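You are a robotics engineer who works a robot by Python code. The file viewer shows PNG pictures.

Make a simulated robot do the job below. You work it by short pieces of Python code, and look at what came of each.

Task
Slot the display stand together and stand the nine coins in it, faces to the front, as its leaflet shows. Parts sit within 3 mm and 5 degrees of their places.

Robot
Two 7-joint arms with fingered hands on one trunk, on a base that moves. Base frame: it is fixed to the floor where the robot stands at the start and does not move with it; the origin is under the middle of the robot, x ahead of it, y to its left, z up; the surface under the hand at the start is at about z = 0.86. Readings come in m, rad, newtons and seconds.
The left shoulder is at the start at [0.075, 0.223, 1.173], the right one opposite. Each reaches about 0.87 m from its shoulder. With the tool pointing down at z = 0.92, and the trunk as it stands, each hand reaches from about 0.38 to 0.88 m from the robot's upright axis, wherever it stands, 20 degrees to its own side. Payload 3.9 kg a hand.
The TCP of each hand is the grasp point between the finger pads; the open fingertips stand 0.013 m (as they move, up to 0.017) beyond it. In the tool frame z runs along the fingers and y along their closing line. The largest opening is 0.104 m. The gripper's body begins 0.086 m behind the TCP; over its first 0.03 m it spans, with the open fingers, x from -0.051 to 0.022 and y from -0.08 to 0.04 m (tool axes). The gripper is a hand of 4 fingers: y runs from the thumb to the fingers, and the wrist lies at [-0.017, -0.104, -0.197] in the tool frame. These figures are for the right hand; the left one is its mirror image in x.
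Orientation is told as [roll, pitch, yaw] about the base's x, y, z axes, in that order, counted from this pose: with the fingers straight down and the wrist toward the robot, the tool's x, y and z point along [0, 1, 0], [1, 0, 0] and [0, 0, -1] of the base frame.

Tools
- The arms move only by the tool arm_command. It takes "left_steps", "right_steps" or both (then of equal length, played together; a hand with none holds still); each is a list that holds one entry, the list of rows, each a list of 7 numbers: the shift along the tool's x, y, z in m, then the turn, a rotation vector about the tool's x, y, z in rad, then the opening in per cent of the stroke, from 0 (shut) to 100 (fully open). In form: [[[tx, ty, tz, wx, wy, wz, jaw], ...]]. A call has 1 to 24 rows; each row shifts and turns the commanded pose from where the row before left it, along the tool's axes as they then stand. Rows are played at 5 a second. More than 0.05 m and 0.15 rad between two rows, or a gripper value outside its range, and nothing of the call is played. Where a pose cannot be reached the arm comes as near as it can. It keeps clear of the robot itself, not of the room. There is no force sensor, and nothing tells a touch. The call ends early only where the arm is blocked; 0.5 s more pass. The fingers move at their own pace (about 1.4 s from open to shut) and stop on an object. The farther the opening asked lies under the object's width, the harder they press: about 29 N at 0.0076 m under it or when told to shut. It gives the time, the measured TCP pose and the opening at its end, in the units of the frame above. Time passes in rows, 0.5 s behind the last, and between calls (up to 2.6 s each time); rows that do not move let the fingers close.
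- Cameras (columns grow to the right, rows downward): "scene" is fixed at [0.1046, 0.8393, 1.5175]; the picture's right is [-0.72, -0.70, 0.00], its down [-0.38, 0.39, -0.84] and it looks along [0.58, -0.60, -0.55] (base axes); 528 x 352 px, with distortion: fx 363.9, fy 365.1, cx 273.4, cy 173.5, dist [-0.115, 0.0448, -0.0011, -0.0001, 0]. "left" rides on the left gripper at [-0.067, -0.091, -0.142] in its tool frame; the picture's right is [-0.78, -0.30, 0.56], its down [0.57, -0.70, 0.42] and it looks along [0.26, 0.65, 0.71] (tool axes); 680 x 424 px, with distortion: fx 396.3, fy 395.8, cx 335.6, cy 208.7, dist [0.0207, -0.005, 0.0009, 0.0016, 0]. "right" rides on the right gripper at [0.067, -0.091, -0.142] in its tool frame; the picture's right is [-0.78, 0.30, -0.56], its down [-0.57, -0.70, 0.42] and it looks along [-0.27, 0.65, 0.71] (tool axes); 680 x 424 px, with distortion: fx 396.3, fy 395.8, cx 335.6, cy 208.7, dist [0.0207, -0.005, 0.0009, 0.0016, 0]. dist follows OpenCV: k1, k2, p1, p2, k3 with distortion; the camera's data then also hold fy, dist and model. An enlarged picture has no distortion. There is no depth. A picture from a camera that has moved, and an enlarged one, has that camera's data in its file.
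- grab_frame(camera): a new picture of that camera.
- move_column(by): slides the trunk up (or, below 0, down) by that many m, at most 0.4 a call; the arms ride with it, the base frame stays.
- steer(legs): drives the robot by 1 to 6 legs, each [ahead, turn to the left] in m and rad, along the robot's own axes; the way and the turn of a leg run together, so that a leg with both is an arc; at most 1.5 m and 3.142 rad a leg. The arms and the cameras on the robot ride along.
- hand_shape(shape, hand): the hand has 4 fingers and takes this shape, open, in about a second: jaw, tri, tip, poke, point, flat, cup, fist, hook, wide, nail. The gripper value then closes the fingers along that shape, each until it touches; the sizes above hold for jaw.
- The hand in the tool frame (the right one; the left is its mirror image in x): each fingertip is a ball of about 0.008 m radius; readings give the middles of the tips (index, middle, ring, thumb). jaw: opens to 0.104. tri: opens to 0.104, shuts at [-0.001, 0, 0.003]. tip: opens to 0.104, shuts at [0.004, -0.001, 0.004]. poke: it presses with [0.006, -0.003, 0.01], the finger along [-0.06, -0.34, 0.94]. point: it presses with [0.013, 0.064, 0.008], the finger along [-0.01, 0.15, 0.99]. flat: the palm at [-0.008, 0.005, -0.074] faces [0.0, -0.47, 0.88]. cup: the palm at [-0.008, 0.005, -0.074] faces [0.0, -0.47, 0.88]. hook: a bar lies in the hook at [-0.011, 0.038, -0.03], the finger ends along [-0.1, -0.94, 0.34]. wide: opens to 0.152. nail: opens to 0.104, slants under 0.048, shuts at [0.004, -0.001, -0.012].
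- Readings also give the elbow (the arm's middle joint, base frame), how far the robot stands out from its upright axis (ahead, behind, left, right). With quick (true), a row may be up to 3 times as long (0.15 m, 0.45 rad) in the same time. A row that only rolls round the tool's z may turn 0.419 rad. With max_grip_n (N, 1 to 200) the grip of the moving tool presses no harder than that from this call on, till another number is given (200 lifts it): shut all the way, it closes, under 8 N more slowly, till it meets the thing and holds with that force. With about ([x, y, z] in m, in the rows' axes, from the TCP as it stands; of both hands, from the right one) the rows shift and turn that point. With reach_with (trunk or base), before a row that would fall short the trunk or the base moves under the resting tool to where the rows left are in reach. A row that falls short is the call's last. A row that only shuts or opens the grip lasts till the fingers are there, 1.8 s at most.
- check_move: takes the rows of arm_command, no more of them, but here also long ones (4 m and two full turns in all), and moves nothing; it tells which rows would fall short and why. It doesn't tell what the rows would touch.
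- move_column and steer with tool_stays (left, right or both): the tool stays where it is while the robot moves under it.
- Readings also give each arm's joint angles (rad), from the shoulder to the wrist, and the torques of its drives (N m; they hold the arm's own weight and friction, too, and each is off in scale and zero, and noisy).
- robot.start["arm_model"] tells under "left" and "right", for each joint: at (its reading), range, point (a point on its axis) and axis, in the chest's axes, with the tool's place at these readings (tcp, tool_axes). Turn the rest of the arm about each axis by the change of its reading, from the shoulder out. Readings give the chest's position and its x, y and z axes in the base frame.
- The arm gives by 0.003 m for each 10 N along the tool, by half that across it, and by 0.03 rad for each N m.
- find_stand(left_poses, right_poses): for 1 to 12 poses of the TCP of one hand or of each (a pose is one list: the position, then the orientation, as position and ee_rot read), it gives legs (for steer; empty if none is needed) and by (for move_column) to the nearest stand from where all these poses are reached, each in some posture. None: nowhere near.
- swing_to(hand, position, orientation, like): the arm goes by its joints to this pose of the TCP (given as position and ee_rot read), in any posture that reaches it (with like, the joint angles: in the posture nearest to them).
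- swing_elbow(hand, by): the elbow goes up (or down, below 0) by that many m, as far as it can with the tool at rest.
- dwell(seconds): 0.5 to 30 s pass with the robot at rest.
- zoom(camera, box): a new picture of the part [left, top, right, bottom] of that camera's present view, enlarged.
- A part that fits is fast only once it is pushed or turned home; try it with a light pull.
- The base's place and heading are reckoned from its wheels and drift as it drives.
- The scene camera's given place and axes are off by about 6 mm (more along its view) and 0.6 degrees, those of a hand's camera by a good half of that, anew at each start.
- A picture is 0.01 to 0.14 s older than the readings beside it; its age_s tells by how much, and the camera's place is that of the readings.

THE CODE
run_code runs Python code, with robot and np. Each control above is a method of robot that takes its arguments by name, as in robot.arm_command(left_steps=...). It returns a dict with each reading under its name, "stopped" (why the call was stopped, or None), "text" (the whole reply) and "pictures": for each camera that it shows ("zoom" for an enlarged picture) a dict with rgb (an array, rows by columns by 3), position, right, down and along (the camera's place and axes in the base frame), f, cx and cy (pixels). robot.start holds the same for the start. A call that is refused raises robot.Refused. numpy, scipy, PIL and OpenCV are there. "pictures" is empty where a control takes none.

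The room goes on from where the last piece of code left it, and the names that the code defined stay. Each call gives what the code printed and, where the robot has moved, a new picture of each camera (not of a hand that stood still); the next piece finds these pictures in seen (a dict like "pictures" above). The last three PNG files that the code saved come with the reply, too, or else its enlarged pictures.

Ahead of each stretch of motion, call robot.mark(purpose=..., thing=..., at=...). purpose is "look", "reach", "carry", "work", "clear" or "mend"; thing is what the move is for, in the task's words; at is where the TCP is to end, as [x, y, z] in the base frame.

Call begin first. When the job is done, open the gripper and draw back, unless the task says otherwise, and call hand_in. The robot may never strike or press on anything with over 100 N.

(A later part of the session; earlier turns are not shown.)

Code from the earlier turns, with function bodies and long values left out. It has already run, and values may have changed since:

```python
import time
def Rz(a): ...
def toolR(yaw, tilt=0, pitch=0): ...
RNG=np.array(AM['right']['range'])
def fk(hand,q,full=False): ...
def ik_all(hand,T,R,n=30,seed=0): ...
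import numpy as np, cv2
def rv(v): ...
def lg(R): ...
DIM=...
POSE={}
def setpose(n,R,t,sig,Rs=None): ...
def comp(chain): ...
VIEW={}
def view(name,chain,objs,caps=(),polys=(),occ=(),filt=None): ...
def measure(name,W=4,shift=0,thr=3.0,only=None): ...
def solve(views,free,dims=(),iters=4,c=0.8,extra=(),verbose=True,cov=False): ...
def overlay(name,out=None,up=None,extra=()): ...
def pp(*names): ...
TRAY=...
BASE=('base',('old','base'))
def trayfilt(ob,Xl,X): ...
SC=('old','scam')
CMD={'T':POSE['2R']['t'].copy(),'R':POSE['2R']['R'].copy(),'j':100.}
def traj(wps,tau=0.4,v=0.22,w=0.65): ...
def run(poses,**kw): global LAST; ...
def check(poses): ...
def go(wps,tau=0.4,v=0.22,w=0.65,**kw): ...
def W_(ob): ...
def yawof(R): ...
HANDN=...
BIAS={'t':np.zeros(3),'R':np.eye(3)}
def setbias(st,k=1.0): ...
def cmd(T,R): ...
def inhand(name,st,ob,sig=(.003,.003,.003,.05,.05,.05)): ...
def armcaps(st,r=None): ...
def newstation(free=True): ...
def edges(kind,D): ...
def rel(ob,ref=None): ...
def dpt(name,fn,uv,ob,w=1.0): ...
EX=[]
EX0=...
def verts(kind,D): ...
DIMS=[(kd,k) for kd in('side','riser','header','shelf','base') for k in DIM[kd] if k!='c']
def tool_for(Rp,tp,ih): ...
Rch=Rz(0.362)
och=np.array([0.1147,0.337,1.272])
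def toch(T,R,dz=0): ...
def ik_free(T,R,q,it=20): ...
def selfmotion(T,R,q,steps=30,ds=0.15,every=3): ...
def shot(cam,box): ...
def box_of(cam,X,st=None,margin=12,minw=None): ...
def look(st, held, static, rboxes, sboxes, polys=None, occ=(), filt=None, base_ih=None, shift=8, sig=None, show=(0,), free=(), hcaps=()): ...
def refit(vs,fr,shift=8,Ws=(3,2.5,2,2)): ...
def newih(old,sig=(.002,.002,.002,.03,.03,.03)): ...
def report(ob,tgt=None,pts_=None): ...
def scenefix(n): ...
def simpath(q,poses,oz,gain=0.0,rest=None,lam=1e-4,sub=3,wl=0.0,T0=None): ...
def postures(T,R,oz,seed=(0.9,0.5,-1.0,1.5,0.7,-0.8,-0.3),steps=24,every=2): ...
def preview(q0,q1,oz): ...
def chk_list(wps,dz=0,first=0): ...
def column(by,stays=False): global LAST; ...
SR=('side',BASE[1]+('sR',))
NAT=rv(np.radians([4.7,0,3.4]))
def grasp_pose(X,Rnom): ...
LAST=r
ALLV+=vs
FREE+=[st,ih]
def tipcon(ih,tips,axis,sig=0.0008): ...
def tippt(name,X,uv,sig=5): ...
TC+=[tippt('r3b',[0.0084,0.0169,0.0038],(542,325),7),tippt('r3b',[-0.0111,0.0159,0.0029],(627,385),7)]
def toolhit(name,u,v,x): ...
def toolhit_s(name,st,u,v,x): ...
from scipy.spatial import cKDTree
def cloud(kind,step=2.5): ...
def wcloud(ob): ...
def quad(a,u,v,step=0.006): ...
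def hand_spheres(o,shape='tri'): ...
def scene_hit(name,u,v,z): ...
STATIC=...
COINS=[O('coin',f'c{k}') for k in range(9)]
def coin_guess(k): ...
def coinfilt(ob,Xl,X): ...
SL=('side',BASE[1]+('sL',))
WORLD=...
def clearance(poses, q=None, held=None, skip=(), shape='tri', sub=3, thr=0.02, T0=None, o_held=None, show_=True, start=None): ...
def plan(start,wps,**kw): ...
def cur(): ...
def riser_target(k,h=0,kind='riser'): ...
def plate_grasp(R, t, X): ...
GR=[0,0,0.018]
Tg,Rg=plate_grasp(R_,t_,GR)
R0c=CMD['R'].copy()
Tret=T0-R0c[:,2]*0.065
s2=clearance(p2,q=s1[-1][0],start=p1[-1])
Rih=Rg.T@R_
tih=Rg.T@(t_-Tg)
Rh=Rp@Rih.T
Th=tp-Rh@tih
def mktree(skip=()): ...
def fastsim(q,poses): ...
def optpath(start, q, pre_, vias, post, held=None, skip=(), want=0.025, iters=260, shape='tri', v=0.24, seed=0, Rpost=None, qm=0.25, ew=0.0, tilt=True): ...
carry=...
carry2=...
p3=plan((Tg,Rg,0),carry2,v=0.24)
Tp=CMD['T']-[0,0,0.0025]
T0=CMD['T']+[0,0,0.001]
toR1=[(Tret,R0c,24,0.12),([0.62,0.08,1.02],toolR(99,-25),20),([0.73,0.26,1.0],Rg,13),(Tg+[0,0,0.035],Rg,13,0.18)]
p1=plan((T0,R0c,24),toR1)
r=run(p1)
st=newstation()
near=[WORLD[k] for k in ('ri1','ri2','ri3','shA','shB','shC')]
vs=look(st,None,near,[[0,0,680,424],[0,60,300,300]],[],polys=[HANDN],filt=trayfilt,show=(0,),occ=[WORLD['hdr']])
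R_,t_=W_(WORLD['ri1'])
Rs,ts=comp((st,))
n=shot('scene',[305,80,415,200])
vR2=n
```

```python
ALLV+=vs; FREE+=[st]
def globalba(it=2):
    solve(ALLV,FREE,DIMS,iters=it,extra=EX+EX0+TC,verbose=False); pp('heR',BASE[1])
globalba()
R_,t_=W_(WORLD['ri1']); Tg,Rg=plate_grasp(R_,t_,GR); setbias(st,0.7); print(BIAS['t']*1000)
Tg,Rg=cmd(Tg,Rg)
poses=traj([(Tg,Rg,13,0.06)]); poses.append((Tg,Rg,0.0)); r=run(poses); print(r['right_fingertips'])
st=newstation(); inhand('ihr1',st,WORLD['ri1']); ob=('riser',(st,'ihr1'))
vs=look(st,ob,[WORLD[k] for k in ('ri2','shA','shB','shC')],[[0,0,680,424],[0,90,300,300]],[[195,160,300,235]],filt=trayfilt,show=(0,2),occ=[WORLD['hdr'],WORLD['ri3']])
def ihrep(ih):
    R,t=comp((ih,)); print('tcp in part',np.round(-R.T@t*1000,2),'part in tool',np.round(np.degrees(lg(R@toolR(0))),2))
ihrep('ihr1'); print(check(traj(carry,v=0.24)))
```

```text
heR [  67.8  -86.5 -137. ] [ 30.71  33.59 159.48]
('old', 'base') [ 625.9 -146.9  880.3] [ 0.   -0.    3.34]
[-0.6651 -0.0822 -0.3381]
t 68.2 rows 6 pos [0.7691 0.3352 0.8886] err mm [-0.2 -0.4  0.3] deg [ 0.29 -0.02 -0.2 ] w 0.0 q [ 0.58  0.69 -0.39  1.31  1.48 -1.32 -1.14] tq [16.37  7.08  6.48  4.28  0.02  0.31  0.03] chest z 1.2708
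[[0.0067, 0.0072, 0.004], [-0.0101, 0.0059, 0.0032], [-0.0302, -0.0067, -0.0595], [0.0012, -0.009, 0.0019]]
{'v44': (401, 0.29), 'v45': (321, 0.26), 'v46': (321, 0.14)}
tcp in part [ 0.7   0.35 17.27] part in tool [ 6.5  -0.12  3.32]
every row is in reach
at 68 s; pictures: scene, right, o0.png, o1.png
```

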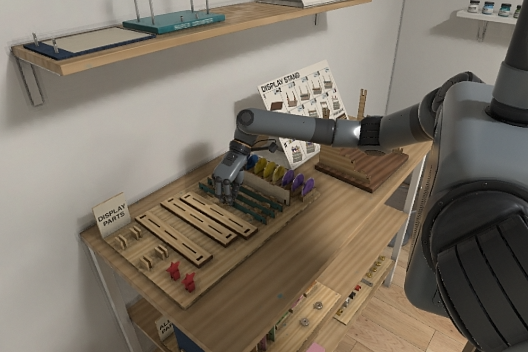

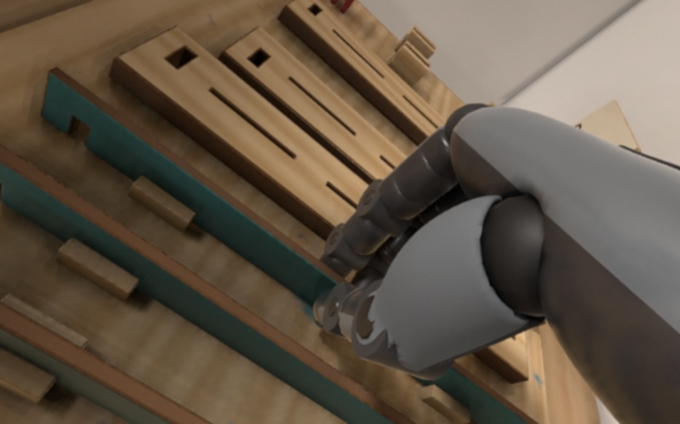

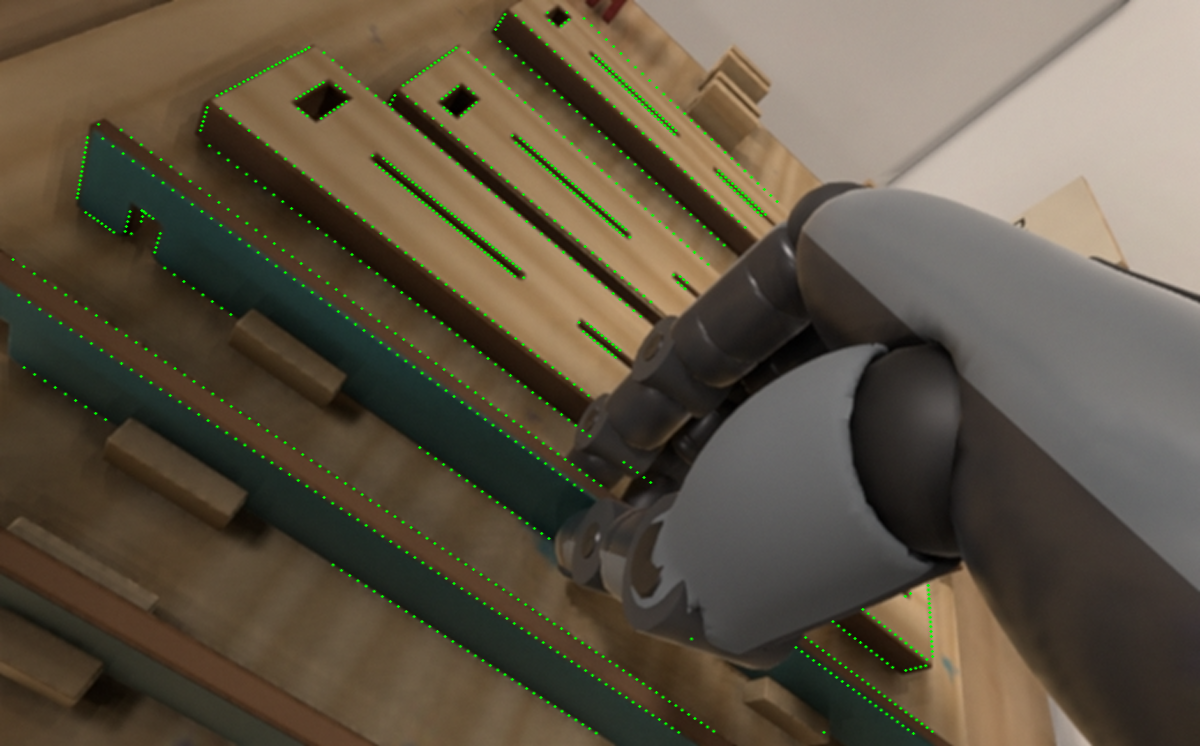

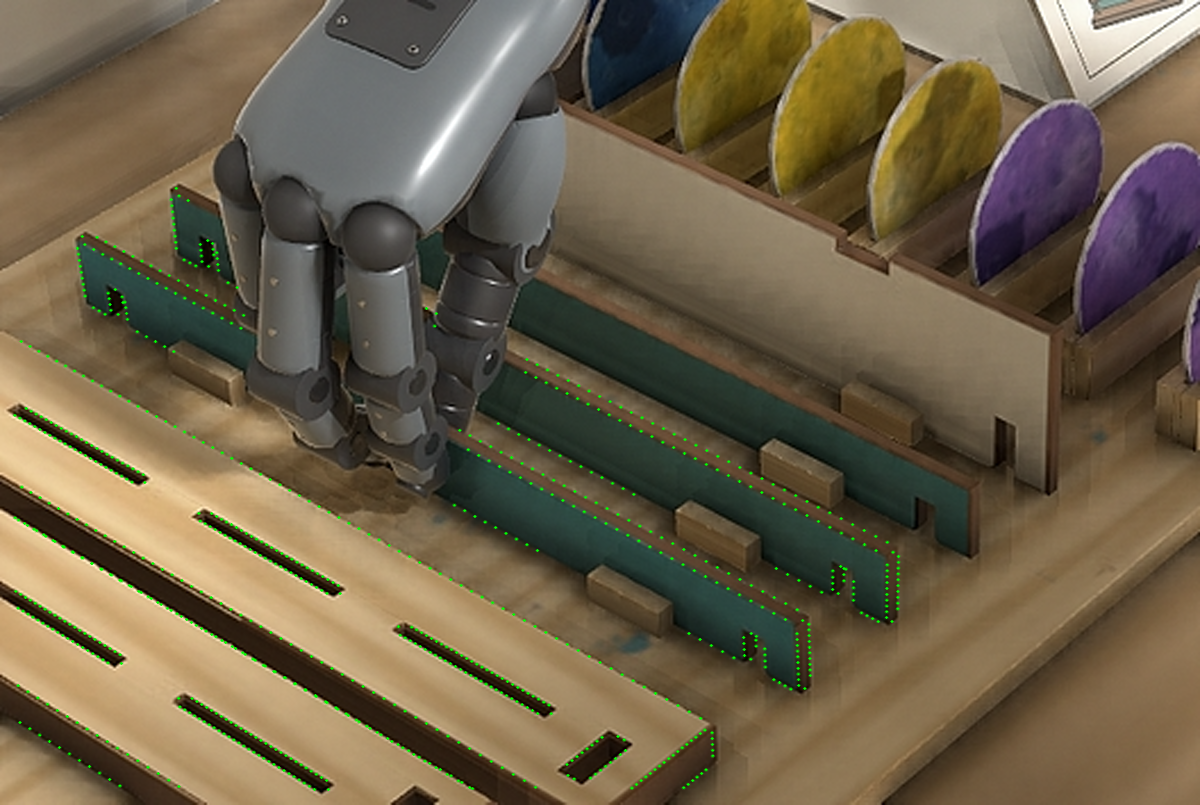

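```python
BIAS['t']*=0; BIAS['R']=np.eye(3)
Th,Rh=tool_for(*riser_target(0,0.033),'ihr1')
carry=[(CMD['T']+[0,0,0.03],CMD['R'],0,0.08)]+carry[1:4]+[(Th+[0,0,0.025],Rh,0),(Th,Rh,0,0.1)]
robot.mark(purpose='carry',thing='first riser',at=list(map(float,Th-[0,0,0.033])))
del WORLD['ri1']
r=go(carry,v=0.24); print(r['right_fingertips'])
st=newstation(); ih=newih('ihr1',(.003,.003,.003,.05,.05,.05)); ob=('riser',(st,ih))
vs=look(st,ob,[BASE,SL,SR],[[0,0,680,424],[0,20,220,200],[380,290,600,424]],[[310,130,420,205]],show=(0,1,3),shift=12)
ENDS=[(0,120.2,0),(0,-120.2,0)]
report(ob,pts_=ENDS); ihrep(ih); print((POSE[st]['t']-CMD['T'])*1000,np.degrees(lg(POSE[st]['R']@CMD['R'].T)))
```

```text
t 73.0 rows 22 pos [ 0.5463 -0.1524  0.9325] err mm [-0.5 -1.2 -1.2] deg [ 0.03 -0.2   0.04] w 0.0 q [-0.8   0.42  0.84  2.12  1.15 -1.03 -0.39] tq [-2.71  8.6   6.93  4.63 -0.7   0.68  0.09] chest z 1.2708
[[0.007, 0.0061, 0.0042], [-0.011, 0.0065, 0.0037], [-0.0305, -0.0036, -0.0643], [0.0012, -0.009, 0.0019]]
{'v48': (264, 0.52), 'v49': (272, 0.78), 'v50': (169, 0.31), 'v51': (299, 0.4)}
in base [-79.79  -0.36  33.87] [0.88 0.08 1.07]
[[ -82.04  119.81   35.71]
 [ -77.55 -120.52   32.03]]
tcp in part [ 0.57  0.37 17.49] part in tool [6.78 0.99 2.48]
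[ 0.0921 -0.5941 -2.0934] [-0.1608 -0.2362  0.165 ]
at 73 s; pictures: scene, right, o0.png, o1.png, o2.png
```

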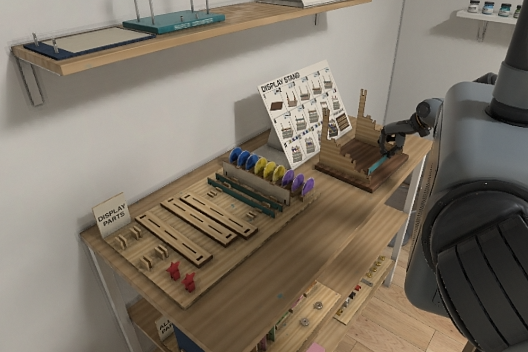

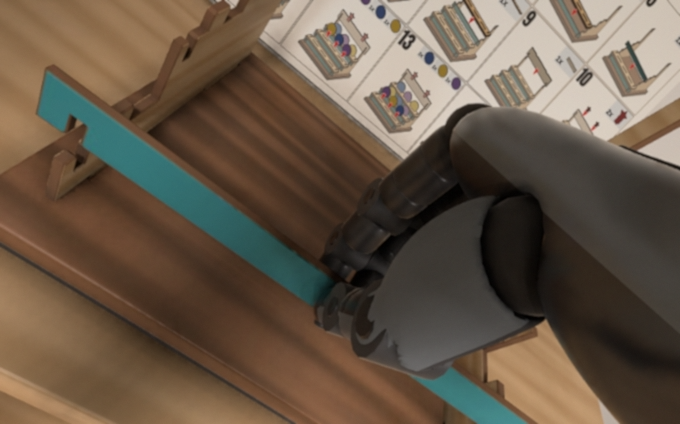

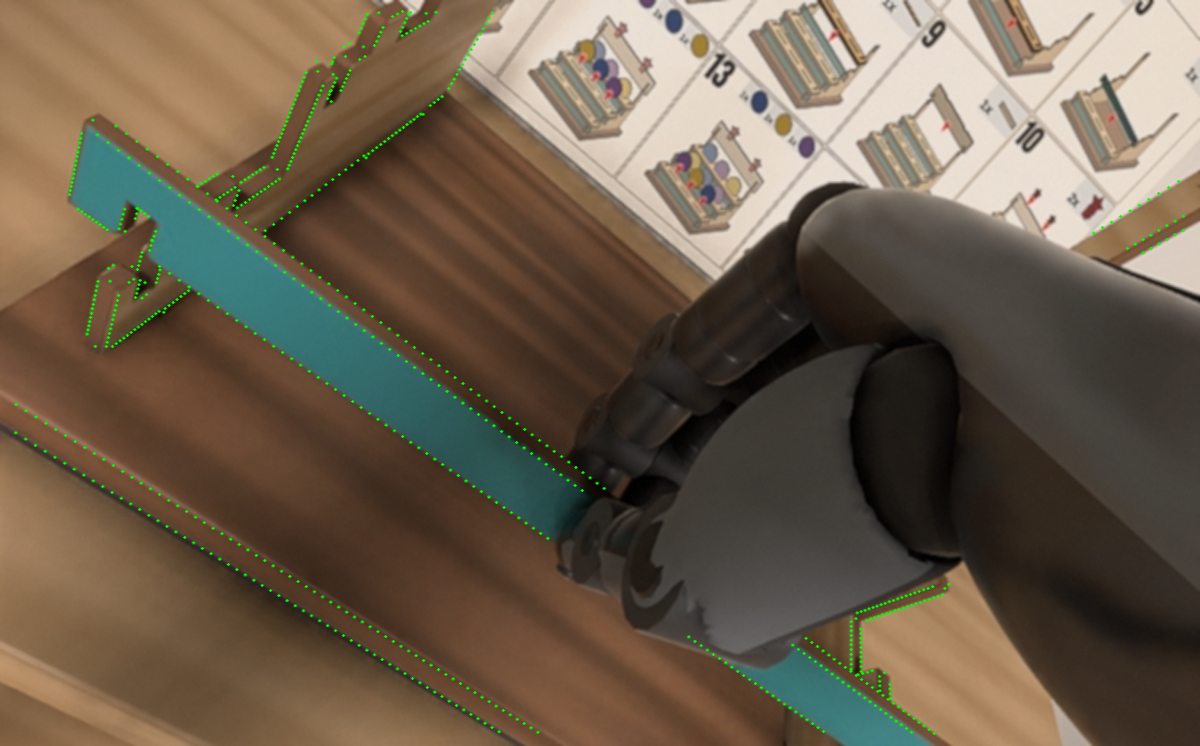

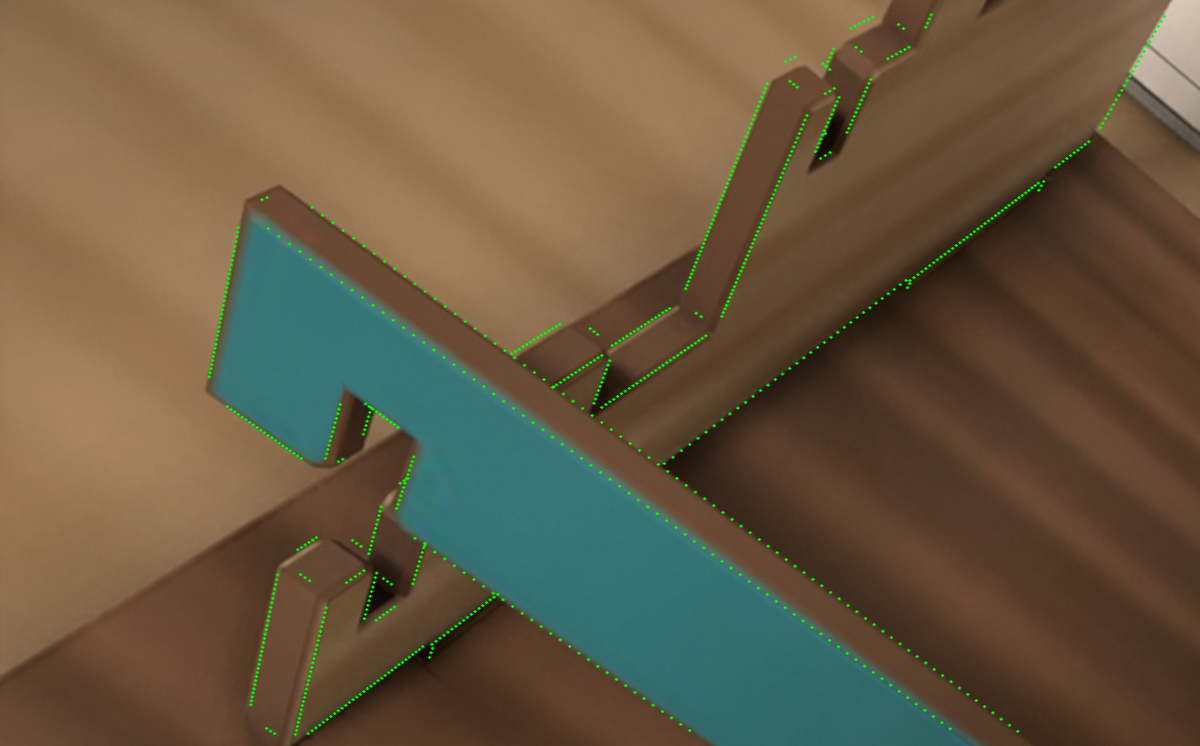

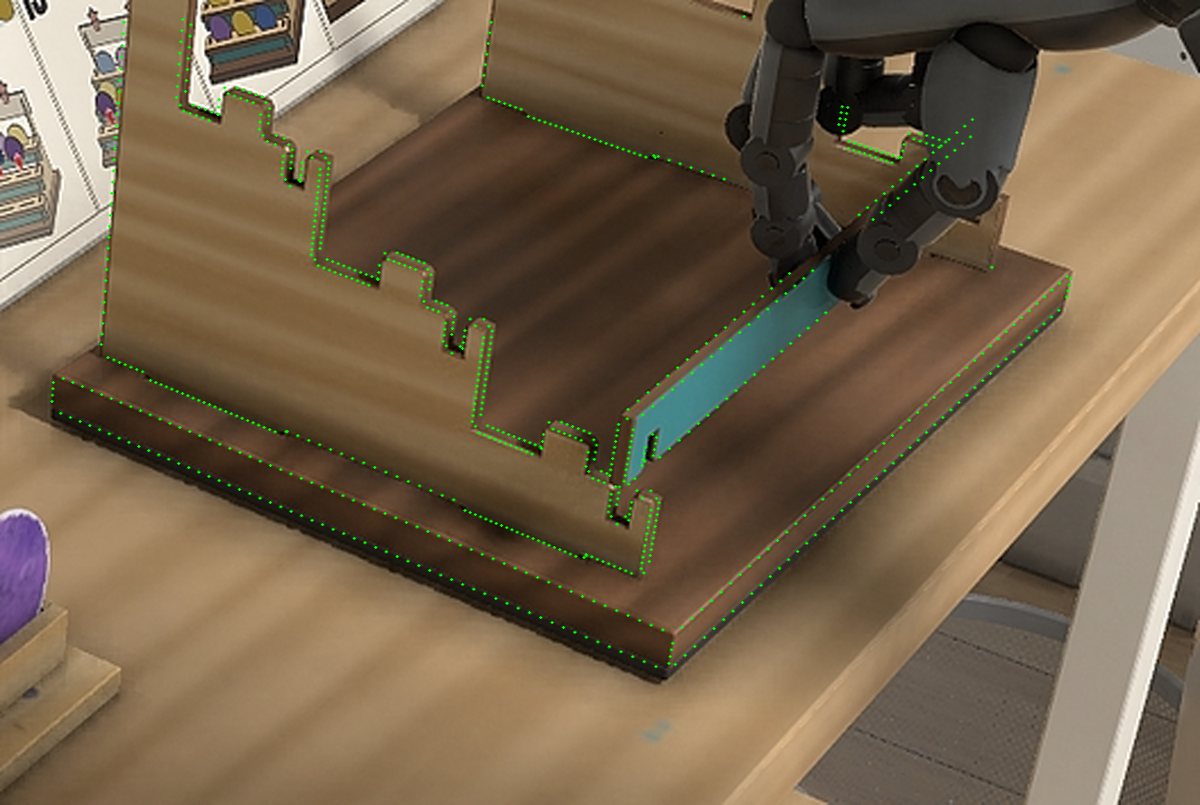

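```python
ALLV+=vs+[vR2]; FREE+=[st,ih,'sL']
for n in ('sL','sR'): POSE[n]['t0']=np.array([-0.0691,0.1198*(1 if n=='sL' else -1),-0.0117]); POSE[n]['R0']=np.eye(3); POSE[n]['sig']=np.array([.0005,.0005,.0007,.03,.002,.004])
for it in range(2):
    globalba(2)
    for n in vs+[vR2]: measure(n,W=2.5)
globalba(2); solve(vs,[st])
report(SL);report(SR);report(ob,pts_=ENDS); ihrep(ih)
print({a:round(float(b),1) for a,b in DIM['side'].items()},{a:round(float(b),1) for a,b in DIM['riser'].items()})
def notch_pts(k):
    g=DIM['side']; X=np.array([g['n0']+g['nw']/2+k*g['pitch'],0,g['h1']-g['nd']+k*g['dh']])/1000
    return [rel(s)[0]@X+rel(s)[1] for s in (SL,SR)]
print(np.array(notch_pts(0))*1000); print((POSE[st]['t']-CMD['T'])*1000)
overlay(vs[1],'o0');overlay(vs[2],'o1')
```

```text
heR [  67.6  -86.5 -136.9] [ 30.71  33.59 159.46]
('old', 'base') [ 626.1 -146.9  880.5] [ 0.   -0.    3.33]
heR [  67.5  -86.5 -136.9] [ 30.72  33.58 159.46]
('old', 'base') [ 626.1 -146.9  880.5] [ 0.   -0.    3.32]
heR [  67.5  -86.5 -136.9] [ 30.72  33.58 159.46]
('old', 'base') [ 626.1 -146.9  880.5] [ 0.   -0.    3.32]
{'v48': (267, 0.39), 'v49': (284, 0.4), 'v50': (168, 0.27), 'v51': (298, 0.34)}
in base [-68.9  119.74 -11.77] [0.03 0.01 0.12]
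in base [ -69.04 -120.24  -11.27] [-0.08  0.04  0.12]
in base [-79.97  -0.28  33.97] [0.99 0.21 1.04]
[[ -82.14  119.88   36.05]
 [ -77.81 -120.44   31.9 ]]
tcp in part [ 0.35  0.34 17.8 ] part in tool [6.91 0.93 2.51]
{'t': 5.0, 'f': -20.5, 'r': 172.6, 'b': 12.1, 'h1': 38.7, 'dh': 35.3, 'pitch': 60.1, 'n0': -14.2, 'nw': 6.6, 'nd': 12.0, 't0': 1.6, 'tw': 14.7, 'th': 11.1, 'p0': 151.8, 'top': 211.5, 'pn': 158.6, 'pd': 22.3, 'a1': 38.6, 'b0': 105.6, 'b1': 153.3} {'t': 4.6, 'L': 269.7, 'H': 22.9, 'S': 240.4, 'nw': 7.1, 'nd': 11.9}
[[ -79.7522  119.7093   14.9344]
 [ -79.8815 -120.2251   15.4374]]
[-0.1028 -0.5368 -1.4628]
at 73 s; pictures: o0.png, o1.png
```

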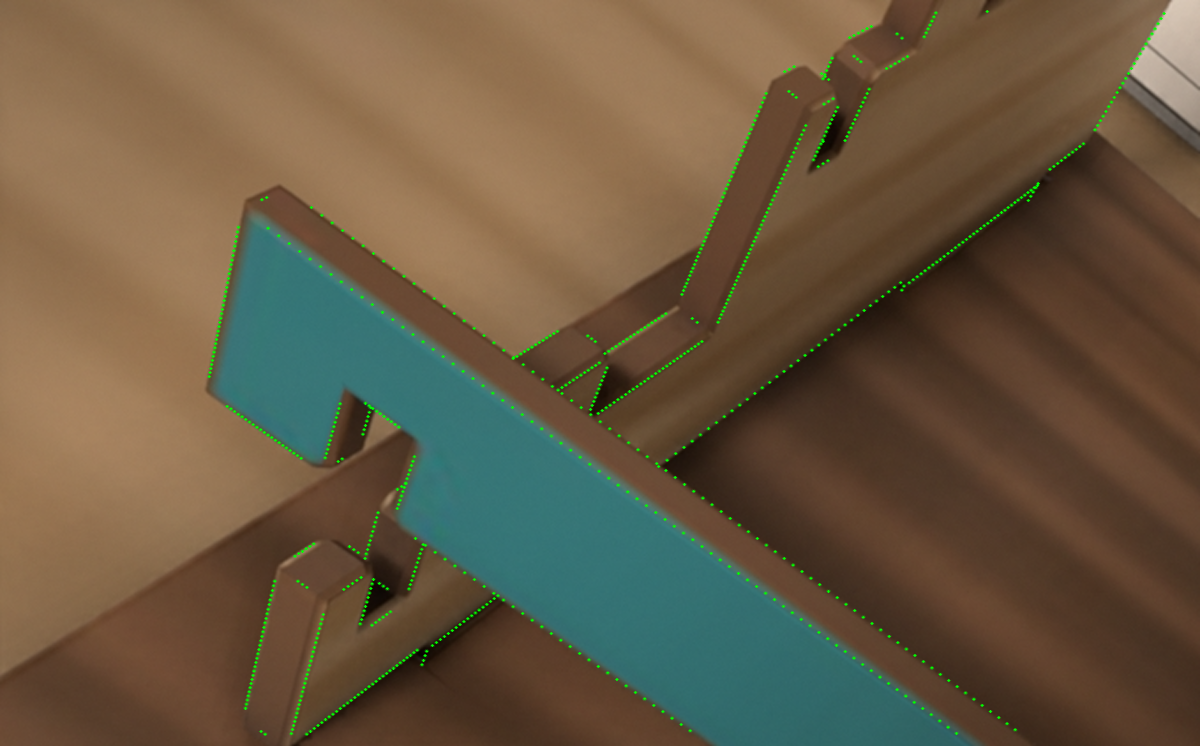

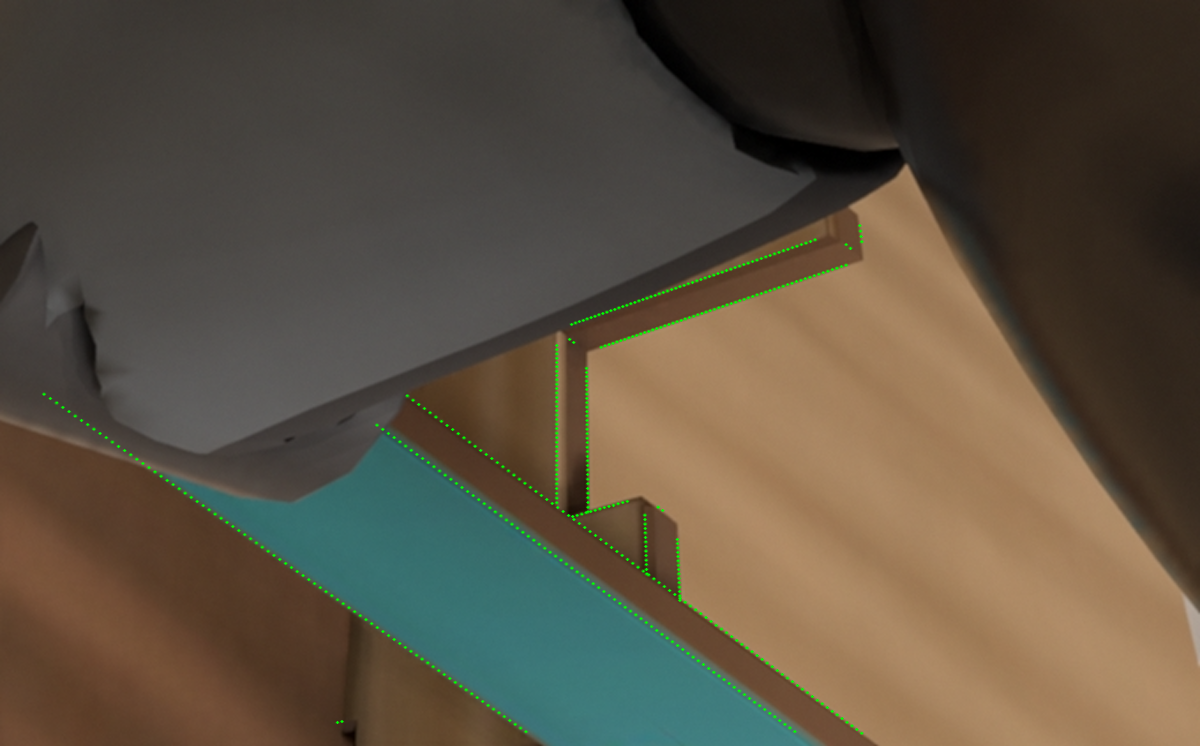

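```python
def cross_target(L,R_,dz,h):
    # L,R_: points in the base frame on the left and right side; part origin is dz under their middle
    Rb_,tb_=W_(BASE); e=L-R_; yaw=-np.arctan2(e[0],e[1]); return Rb_@Rz(yaw),tb_+Rb_@((L+R_)/2+[0,0,dz+h])
def riser_target(k,h=0): return cross_target(*notch_pts(k),-DIM['riser']['nd']/1000,h)
setbias(st)
A1=cmd(*tool_for(*riser_target(0,0.019),ih)); B=cmd(*tool_for(*riser_target(0,-0.001),ih))
robot.mark(purpose='work',thing='first riser into the front notches',at=list(map(float,B[0])))
r=go([(*A1,0,0.025),(*B,0,0.02)],tau=0.2,w=0.15)
st=newstation(False); ih=newih(ih,(.003,.003,.003,.04,.04,.04)); ob=('riser',(st,ih))
vs=look(st,ob,[BASE,SL,SR],[[0,0,680,424],[0,20,220,200],[380,290,600,424]],[[310,130,420,205]],show=(1,3),shift=8)
report(ob,pts_=ENDS); ihrep(ih); print((POSE[st]['t']-CMD['T'])*1000,np.degrees(lg(POSE[st]['R']@CMD['R'].T)))
```

```text
t 75.2 rows 9 pos [ 0.547  -0.1507  0.9033] err mm [0.1 0.2 1.3] deg [ 0.06 -0.15  0.19] w 0.0 q [-0.78  0.38  0.78  2.09  1.08 -0.96 -0.41] tq [-3.04  7.42  5.97  4.01 -0.32  0.36  0.06] chest z 1.2708
{'v53': (253, 0.69), 'v54': (249, 0.63), 'v55': (172, 0.71), 'v56': (272, 0.43)}
in base [-79.71  -0.12   3.87] [ 0.11 -0.28  0.11]
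[[ -79.94  120.08    4.09]
 [ -79.47 -120.32    3.64]]
tcp in part [ 0.07 -0.15 18.25] part in tool [6.54 0.88 2.53]
[-0.3386 -0.9402  0.5429] [ 0.1529 -0.1194  0.3054]
at 75 s; pictures: scene, right, o0.png, o1.png
```

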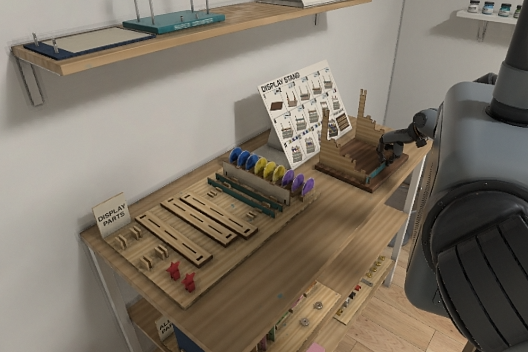

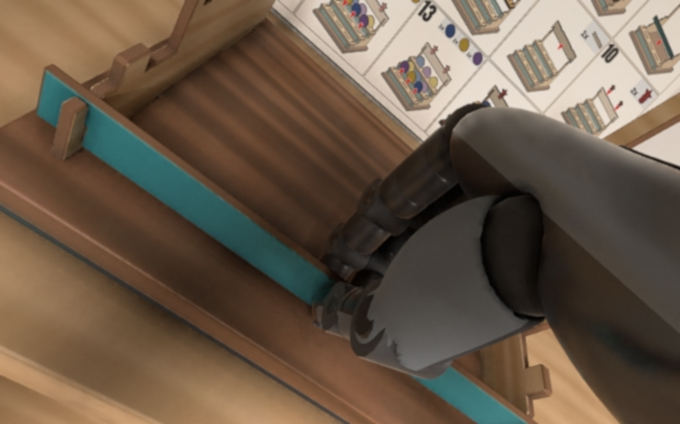

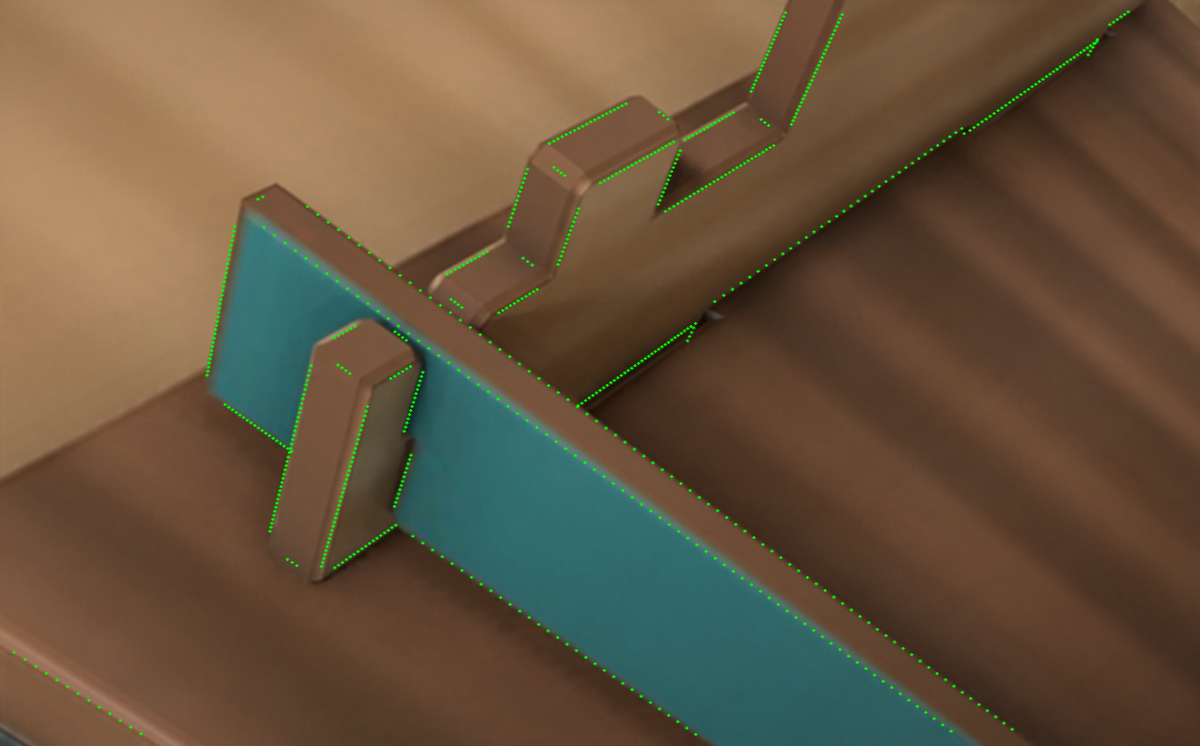

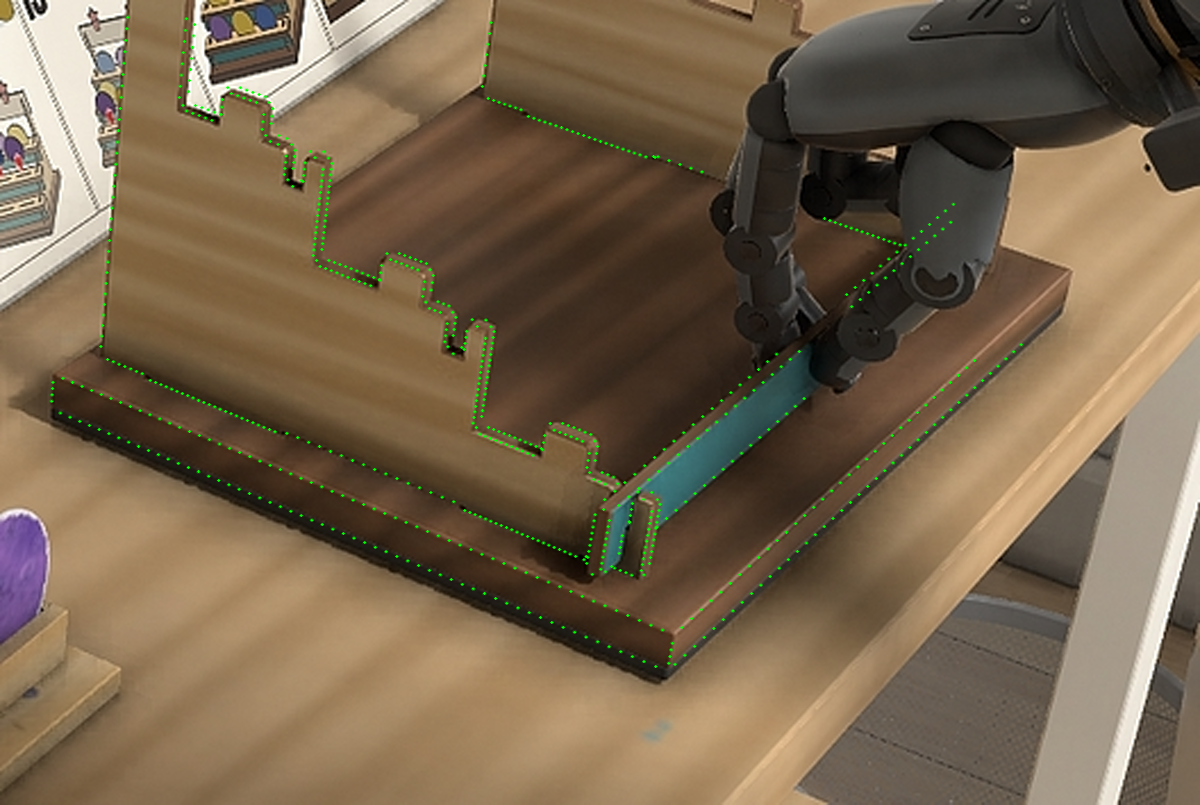

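```python
R,t=rel(ob); setpose('p_ri1',R,t,[.001,.001,.001,.005,.03,.005]); WORLD['Pri1']=('riser',BASE[1]+('p_ri1',))
for k in ('shA','shB','shC'): pp(WORLD[k][1])
def allpost(T,R,oz,n=14):
    Tl,Rl=Rch.T@(np.array(T)-[och[0],och[1],oz]),Rch.T@R
    s=[a for a in ik_all('right',Tl,Rl,n) if a[1][5]<0]
    return [(round(a[0],2),np.round(a[1],2).tolist(),np.round(Rch@a[2][3]+[och[0],och[1],oz],2).tolist()) for a in s[:2]]
for oz in (1.07,1.12,1.17,1.22,1.272):
    for T in ([0.78,0.445,0.884],[0.75,0.44,0.884],[0.755,0.39,0.884]):
        print(oz,T,allpost(T,toolR(-85),oz))
for oz in (1.17,1.272,1.37):
    print('place183',oz,allpost([0.68,-0.144,0.992],toolR(183),oz),allpost([0.62,-0.147,0.957],toolR(183),oz))
```

```text
('old', 'tray', 'shA') [772.4 536.3 869.8] [ 0.   -0.   94.73]
('old', 'tray', 'shB') [781.2 447.7 869.8] [ -0.01   0.   -84.67]
('old', 'tray', 'shC') [763.2 391.9 869.8] [ 0.   -0.02 95.42]
1.07 [0.78, 0.445, 0.884] [(np.float64(0.02), [1.56, -0.38, 1.38, 0.53, -1.71, -1.87, 1.91], [0.45, 0.4, 1.05])]
1.07 [0.75, 0.44, 0.884] []
1.07 [0.755, 0.39, 0.884] []
1.12 [0.78, 0.445, 0.884] [(np.float64(0.02), [1.46, -0.38, 1.28, 0.49, -1.63, -1.82, 1.98], [0.45, 0.39, 1.07])]
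1.12 [0.75, 0.44, 0.884] []
1.12 [0.755, 0.39, 0.884] []
1.17 [0.78, 0.445, 0.884] [(np.float64(0.06), [1.38, -0.34, 1.21, 0.39, -1.56, -1.77, 2.07], [0.46, 0.38, 1.11])]
1.17 [0.75, 0.44, 0.884] []
1.17 [0.755, 0.39, 0.884] []
1.22 [0.78, 0.445, 0.884] [(np.float64(0.1), [1.35, -0.22, 1.16, 0.13, -1.48, -1.7, 2.23], [0.48, 0.35, 1.16])]
1.22 [0.75, 0.44, 0.884] []
1.22 [0.755, 0.39, 0.884] []
1.272 [0.78, 0.445, 0.884] []
1.272 [0.75, 0.44, 0.884] [(np.float64(0.04), [1.13, -0.36, 0.82, 0.39, -1.26, -1.69, 2.18], [0.44, 0.36, 1.16])]
1.272 [0.755, 0.39, 0.884] [(np.float64(0.13), [0.82, -0.21, 0.08, 0.75, -0.66, -1.87, 2.09], [0.43, 0.32, 1.09])]
place183 1.17 [] [(np.float64(0.01), [-0.08, 1.85, -0.23, 1.49, 1.98, -1.94, -3.0], [0.38, -0.1, 1.24])]
place183 1.272 [] [(np.float64(0.03), [0.01, 1.57, -0.32, 1.44, 1.72, -1.9, -2.97], [0.39, -0.11, 1.26]), (np.float64(0.02), [0.1, 1.64, -0.49, 1.44, 1.8, -1.83, -2.98], [0.4, -0.1, 1.28])]
place183 1.37 [] []
at 75 s; pictures: none, as the robot has not moved
```

```python
for oz in (1.272,1.36):
  for T in ([0.68,-0.144,0.992],[0.62,-0.147,0.957]):
    o=np.array([och[0],och[1],oz]); Tl,Rl=Rch.T@(np.array(T)-o),Rch.T@toolR(183)
    print(oz,T)
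    for q,e in selfmotion(Tl,Rl,[0.1,1.64,-0.49,1.44,1.8,-1.83,-2.98],steps=40,every=4):
        print('  ',np.round(q,2),np.round(e+[0,0,oz-och[2]],2),round(np.minimum(q-RNG[:,0],RNG[:,1]-q).min(),2))
```

```text
1.272 [0.68, -0.144, 0.992]
   [ 1.32  0.6  -4.15  0.77  4.2  -1.78 -3.97] [0.56 0.13 1.24] -1.59
   [ 1.48  0.71 -3.8   0.82  3.79 -1.64 -3.88] [0.56 0.13 1.28] -1.23
   [ 1.62  0.86 -3.46  0.88  3.38 -1.54 -3.73] [0.56 0.1  1.33] -0.89
   [ 1.72  1.06 -3.14  0.97  2.97 -1.5  -3.56] [0.54 0.06 1.36] -0.57
   [ 1.74  1.28 -2.79  1.05  2.59 -1.54 -3.37] [0.52 0.02 1.37] -0.37
   [ 1.61  1.47 -2.38  1.11  2.28 -1.64 -3.23] [ 0.49 -0.02  1.35] -0.23
   [ 1.34  1.57 -1.92  1.15  2.08 -1.74 -3.15] [ 0.47 -0.05  1.33] -0.15
   [ 1.01  1.6  -1.45  1.17  1.94 -1.83 -3.1 ] [ 0.46 -0.06  1.31] -0.1
   [ 0.68  1.56 -0.98  1.18  1.8  -1.93 -3.07] [ 0.45 -0.07  1.28] -0.07
   [ 0.42  1.44 -0.52  1.17  1.59 -2.07 -3.05] [ 0.44 -0.08  1.24] -0.06
   [ 0.31  1.24 -0.14  1.15  1.25 -2.24 -3.09] [ 0.44 -0.07  1.19] -0.24
   [ 0.35  1.02  0.14  1.1   0.82 -2.38 -3.23] [ 0.45 -0.03  1.15] -0.38
   [ 0.45  0.84  0.36  1.02  0.36 -2.43 -3.45] [0.46 0.   1.12] -0.45
   [ 0.57  0.71  0.59  0.92 -0.1  -2.39 -3.67] [0.49 0.04 1.12] -0.67
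   [ 0.71  0.62  0.86  0.84 -0.56 -2.3  -3.85] [0.51 0.07 1.13] -0.84
   [ 0.87  0.56  1.19  0.78 -1.   -2.17 -3.96] [0.53 0.1  1.15] -0.96
   [ 1.04  0.53  1.54  0.76 -1.42 -2.02 -4.01] [0.54 0.12 1.18] -1.01
   [ 1.21  0.56  1.91  0.76 -1.83 -1.87 -4.  ] [0.56 0.13 1.21] -1.0
   [ 1.38  0.63  2.27  0.79 -2.24 -1.72 -3.94] [0.56 0.13 1.26] -0.94
1.272 [0.62, -0.147, 0.957]
   [ 1.49  0.6  -3.85  1.11  3.89 -1.47 -4.01] [0.57 0.16 1.28] -1.28
   [ 1.66  0.79 -3.56  1.17  3.49 -1.34 -3.84] [0.56 0.12 1.33] -0.99
   [ 1.79  1.01 -3.31  1.24  3.08 -1.28 -3.62] [0.54 0.08 1.37] -0.74
   [ 1.88  1.27 -3.06  1.32  2.67 -1.31 -3.39] [0.51 0.02 1.39] -0.49
   [ 1.84  1.53 -2.74  1.38  2.32 -1.43 -3.2 ] [ 0.47 -0.03  1.38] -0.2
   [ 1.58  1.69 -2.3   1.42  2.11 -1.54 -3.11] [ 0.44 -0.06  1.36] -0.11
   [ 1.21  1.75 -1.85  1.45  2.03 -1.61 -3.07] [ 0.43 -0.08  1.34] -0.06
   [ 0.82  1.76 -1.4   1.46  1.98 -1.67 -3.04] [ 0.42 -0.09  1.33] -0.04
   [ 0.44  1.73 -0.94  1.45  1.92 -1.73 -3.01] [ 0.41 -0.09  1.31] -0.01
   [ 0.1   1.64 -0.49  1.44  1.8  -1.83 -2.98] [ 0.4  -0.1   1.28] 0.02
   [-0.07  1.42 -0.09  1.43  1.55 -2.03 -2.96] [ 0.38 -0.11  1.22] -0.03
   [-0.03  1.13  0.17  1.42  1.18 -2.27 -3.03] [ 0.37 -0.09  1.15] -0.26
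   [ 0.08  0.88  0.35  1.38  0.75 -2.43 -3.21] [ 0.39 -0.04  1.1 ] -0.42
   [ 0.22  0.7   0.51  1.3   0.29 -2.47 -3.47] [0.41 0.   1.07] -0.47
   [ 0.36  0.57  0.7   1.21 -0.17 -2.43 -3.74] [0.43 0.04 1.06] -0.73
   [ 0.52  0.46  0.94  1.14 -0.61 -2.33 -3.96] [0.46 0.09 1.07] -0.95
   [ 0.72  0.39  1.24  1.09 -1.03 -2.17 -4.1 ] [0.49 0.12 1.09] -1.1
   [ 0.94  0.37  1.57  1.07 -1.42 -1.97 -4.17] [0.52 0.15 1.13] -1.17
   [ 1.16  0.41  1.92  1.07 -1.8  -1.76 -4.16] [0.55 0.17 1.18] -1.16
1.36 [0.68, -0.144, 0.992]
   [ 1.06  0.59 -4.31  0.55  4.54 -1.78 -3.85] [0.54 0.11 1.27] -1.75
   [ 1.18  0.65 -3.93  0.58  4.12 -1.67 -3.82] [0.55 0.11 1.29] -1.36
   [ 1.29  0.75 -3.55  0.63  3.7  -1.57 -3.75] [0.55 0.1  1.32] -0.98
   [ 1.38  0.89 -3.19  0.71  3.28 -1.49 -3.64] [0.55 0.08 1.35] -0.64
   [ 1.41  1.06 -2.82  0.81  2.87 -1.46 -3.49] [0.54 0.05 1.37] -0.49
   [ 1.36  1.24 -2.43  0.89  2.5  -1.49 -3.35] [0.52 0.01 1.38] -0.34
   [ 1.18  1.37 -1.99  0.96  2.2  -1.58 -3.23] [ 0.5  -0.02  1.37] -0.23
   [ 0.92  1.41 -1.53  1.    1.97 -1.68 -3.16] [ 0.48 -0.04  1.35] -0.16
   [ 0.65  1.38 -1.06  1.01  1.74 -1.8  -3.12] [ 0.46 -0.05  1.32] -0.12
   [ 0.44  1.27 -0.61  1.    1.47 -1.94 -3.12] [ 0.45 -0.06  1.29] -0.12
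   [ 0.35  1.09 -0.22  0.96  1.1  -2.09 -3.18] [ 0.45 -0.04  1.24] -0.18
   [ 0.38  0.9   0.1   0.9   0.67 -2.19 -3.32] [ 0.45 -0.01  1.21] -0.32
   [ 0.48  0.74  0.38  0.8   0.22 -2.2  -3.5 ] [0.47 0.03 1.2 ] -0.5
   [ 0.6   0.64  0.69  0.71 -0.23 -2.15 -3.66] [0.49 0.06 1.2 ] -0.66
   [ 0.73  0.58  1.03  0.62 -0.67 -2.06 -3.77] [0.51 0.08 1.21] -0.77
   [ 0.87  0.56  1.4   0.57 -1.1  -1.95 -3.83] [0.52 0.1  1.23] -0.83
   [ 1.    0.57  1.78  0.55 -1.53 -1.84 -3.85] [0.54 0.1  1.25] -0.85
   [ 1.12  0.62  2.17  0.56 -1.95 -1.73 -3.84] [0.55 0.11 1.28] -0.84
   [ 1.24  0.7   2.55  0.6  -2.37 -1.62 -3.79] [0.55 0.1  1.31] -0.79
1.36 [0.62, -0.147, 0.957]
   [ 1.13  0.48 -4.07  0.89  4.33 -1.57 -4.  ] [0.55 0.15 1.26] -1.5
   [ 1.29  0.61 -3.72  0.92  3.92 -1.41 -3.91] [0.56 0.13 1.31] -1.15
   [ 1.41  0.79 -3.39  0.98  3.51 -1.29 -3.77] [0.56 0.11 1.35] -0.83
   [ 1.49  0.99 -3.09  1.06  3.09 -1.23 -3.59] [0.55 0.07 1.39] -0.59
   [ 1.49  1.22 -2.78  1.15  2.69 -1.24 -3.39] [0.53 0.02 1.4 ] -0.39
   [ 1.37  1.42 -2.4   1.22  2.35 -1.32 -3.23] [ 0.5  -0.02  1.4 ] -0.23
   [ 1.1   1.53 -1.95  1.27  2.12 -1.42 -3.13] [ 0.47 -0.05  1.39] -0.13
   [ 0.77  1.56 -1.49  1.29  1.97 -1.52 -3.08] [ 0.45 -0.07  1.37] -0.08
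   [ 0.44  1.53 -1.03  1.29  1.82 -1.63 -3.04] [ 0.43 -0.08  1.34] -0.04
   [ 0.16  1.41 -0.58  1.28  1.62 -1.77 -3.02] [ 0.41 -0.09  1.3 ] -0.02
   [ 0.03  1.2  -0.19  1.27  1.31 -1.96 -3.04] [ 0.39 -0.08  1.25] -0.04
   [ 0.05  0.94  0.11  1.23  0.92 -2.15 -3.16] [ 0.38 -0.05  1.19] -0.16
   [ 0.15  0.73  0.35  1.16  0.48 -2.24 -3.36] [ 0.39 -0.01  1.16] -0.36
   [ 0.28  0.57  0.59  1.08  0.04 -2.24 -3.58] [0.42 0.04 1.14] -0.58
   [ 0.44  0.45  0.87  0.99 -0.4  -2.17 -3.78] [0.44 0.08 1.14] -0.78
   [ 0.61  0.38  1.19  0.93 -0.82 -2.04 -3.92] [0.47 0.11 1.16] -0.92
   [ 0.8   0.37  1.55  0.89 -1.23 -1.88 -4.  ] [0.5  0.13 1.19] -1.0
   [ 0.99  0.41  1.91  0.88 -1.63 -1.71 -4.02] [0.53 0.15 1.23] -1.02
   [ 1.16  0.5   2.28  0.89 -2.02 -1.54 -3.99] [0.55 0.14 1.27] -0.99
at 75 s; pictures: none, as the robot has not moved
```

```python
for T,yw in (([0.74,0.465,0.884],128),([0.74,0.465,0.884],-52),([0.72,0.46,0.884],-50),([0.77,0.49,0.884],-65),([0.72,0.45,0.884],-62),([0.70,0.42,0.884],-85)):
    for oz in (1.2,1.272):
        print(T,yw,oz,allpost(T,toolR(yw),oz)[:1])
```

```text
[0.74, 0.465, 0.884] 128 1.2 [(np.float64(0.55), [1.06, 0.58, -0.83, 1.07, 1.74, -1.46, -1.34], [0.55, 0.17, 1.11])]
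[0.74, 0.465, 0.884] 128 1.272 [(np.float64(0.59), [1.01, 0.45, -0.8, 0.87, 1.64, -1.42, -1.48], [0.53, 0.2, 1.16])]
[0.74, 0.465, 0.884] -52 1.2 [(np.float64(0.12), [0.73, -0.28, -0.13, 1.06, -0.73, -1.83, 1.58], [0.4, 0.32, 1.01])]
[0.74, 0.465, 0.884] -52 1.272 [(np.float64(0.22), [0.7, -0.08, -0.48, 0.99, -0.33, -1.79, 1.83], [0.43, 0.28, 1.07])]
[0.72, 0.46, 0.884] -50 1.2 [(np.float64(0.14), [0.64, -0.26, -0.22, 1.19, -0.7, -1.87, 1.55], [0.39, 0.31, 0.99])]
[0.72, 0.46, 0.884] -50 1.272 [(np.float64(0.19), [0.61, -0.08, -0.48, 1.11, -0.39, -1.81, 1.78], [0.41, 0.27, 1.05])]
[0.77, 0.49, 0.884] -65 1.2 [(np.float64(0.03), [1.14, -0.37, 0.46, 0.51, -1.03, -1.71, 1.85], [0.43, 0.37, 1.09])]
[0.77, 0.49, 0.884] -65 1.272 [(np.float64(0.0), [1.28, -0.26, 0.54, 0.03, -1.01, -1.5, 2.11], [0.47, 0.36, 1.2])]
[0.72, 0.45, 0.884] -62 1.2 [(np.float64(0.07), [0.7, -0.33, -0.07, 1.09, -0.81, -1.91, 1.68], [0.39, 0.33, 1.0])]
[0.72, 0.45, 0.884] -62 1.272 [(np.float64(0.15), [0.66, -0.17, -0.33, 0.99, -0.5, -1.86, 1.9], [0.41, 0.3, 1.06])]
[0.7, 0.42, 0.884] -85 1.2 []
[0.7, 0.42, 0.884] -85 1.272 [(np.float64(0.04), [0.69, -0.31, -0.02, 0.92, -0.71, -1.97, 2.12], [0.39, 0.32, 1.07])]
at 75 s; pictures: none, as the robot has not moved
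```

```python
def boxcloud(R,t,xr,yr,zr,s=0.002):
    g=[np.linspace(a,b,int((b-a)/s)+2) for a,b in (xr,yr,zr)]; X=np.stack(np.meshgrid(*g),-1).reshape(-1,3); return X@R.T+t
cl=[]
for o_ in TRAY[:2]:
    R_,t_=W_(o_)
    for x0,x1 in ((0.004,0.036),(0.113,0.146)): cl.append(boxcloud(R_,t_,(x0,x1),(-0.0095,0.0095),(0.004,0.023),0.003))
for o_ in TRAY[5:9]:
    R_,t_=W_(o_)
    for s in (-1,1): cl.append(boxcloud(R_,t_,(-0.0095,0.0095),(s*0.076-0.014,s*0.076+0.014),(0.002,0.009),0.003))
STATIC['cleats']=np.vstack(cl)
STATIC['rack']=np.vstack([boxcloud(*W_(c),(-0.008,0.008),(-0.037,0.037),(-0.03,-0.015),0.004) for c in COINS])
ZTR=W_(WORLD['shA'])[1][2]; STATIC['tray'][:,2]=ZTR
v_=dict(VIEW[vs[0]]); 
NSH=rv(np.radians([1.4,0,1.0]))
def shelf_grasp(R,t,y=0.0,z=0.0142,flip=False): return t+R@np.array([0.0005,y,z]),toolR(yawof(R)+(180 if flip else 0))@NSH.T
def shelf_target(k,h=0):
    g=DIM['side']; X=np.array([g['t0']+g['tw']/2+k*g['pitch']-DIM['shelf']['mo'],0,g['h1']+k*g['dh']])/1000
    return cross_target(*[rel(s)[0]@X+rel(s)[1] for s in (SL,SR)],0,h)
R_,t_=W_(WORLD['shA']); Tg,Rg=shelf_grasp(R_,t_,-0.001); print(Tg)
T0=CMD['T']+[0,0,0.0005]; R0c=CMD['R'].copy(); qn=LAST['right_joint angles']
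toS=optpath((T0,R0c,18),qn,[(T0+[0,0,0.04],R0c,18,0.12)],[[0.575,-0.04,1.03,10,20],[0.62,0.14,1.06,45,20],[0.73,0.42,0.98,88,0]],[(Tg+[0,0,0.06],Rg,54),(Tg+[0,0,0.03],Rg,54,0.12)],iters=300)
p1=plan((T0,R0c,18),toS,v=0.24); s1=clearance(p1,start=(T0,R0c,18))
p2=plan(p1[-1],[(Tg,Rg,54,0.06)]); s2=clearance(p2,q=s1[-1][0],start=p1[-1]); print(check(p1+p2))
```

```text
[0.7733 0.5368 0.884 ]
cost 4.94 t 17.4 [[0.582, 0.004, 1.005, 24.085, 16.25], [0.608, 0.077, 0.991, 35.519, 14.835], [0.728, 0.405, 0.94, 89.586, 3.741]]
 rows 21 close: {'thumb-Pri1': (np.float64(6.1), 0), 'index-Pri1': (np.float64(7.6), 0), 'middle-Pri1': (np.float64(8.3), 0), 'index-cleats': (np.float64(13.6), 20)}
 margins [0.34 0.73 1.73 0.25 1.45 0.68 2.11] end q [ 0.96  0.33 -0.6   0.94  1.28 -1.18 -0.89] elbow [0.52 0.22 1.14]
 rows 5 close: {'index-cleats': (np.float64(1.3), 4), 'thumb-tray': (np.float64(2.7), 4), 'index-tray': (np.float64(3.1), 4), 'middle-tray': (np.float64(3.3), 4), 'thumb-shA': (np.float64(5.9), 3), 'middle-shA': (np.float64(7.3), 3), 'thumb-shB': (np.float64(15.5), 4), 'middle-cleats': (np.float64(18.8), 4)}
 margins [2.   0.69 1.96 0.8  1.57 0.83 2.03] end q [ 0.96  0.29 -0.61  0.83  1.29 -1.13 -0.97] elbow [0.52 0.23 1.14]
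every row is in reach
at 75 s; pictures: scene
```

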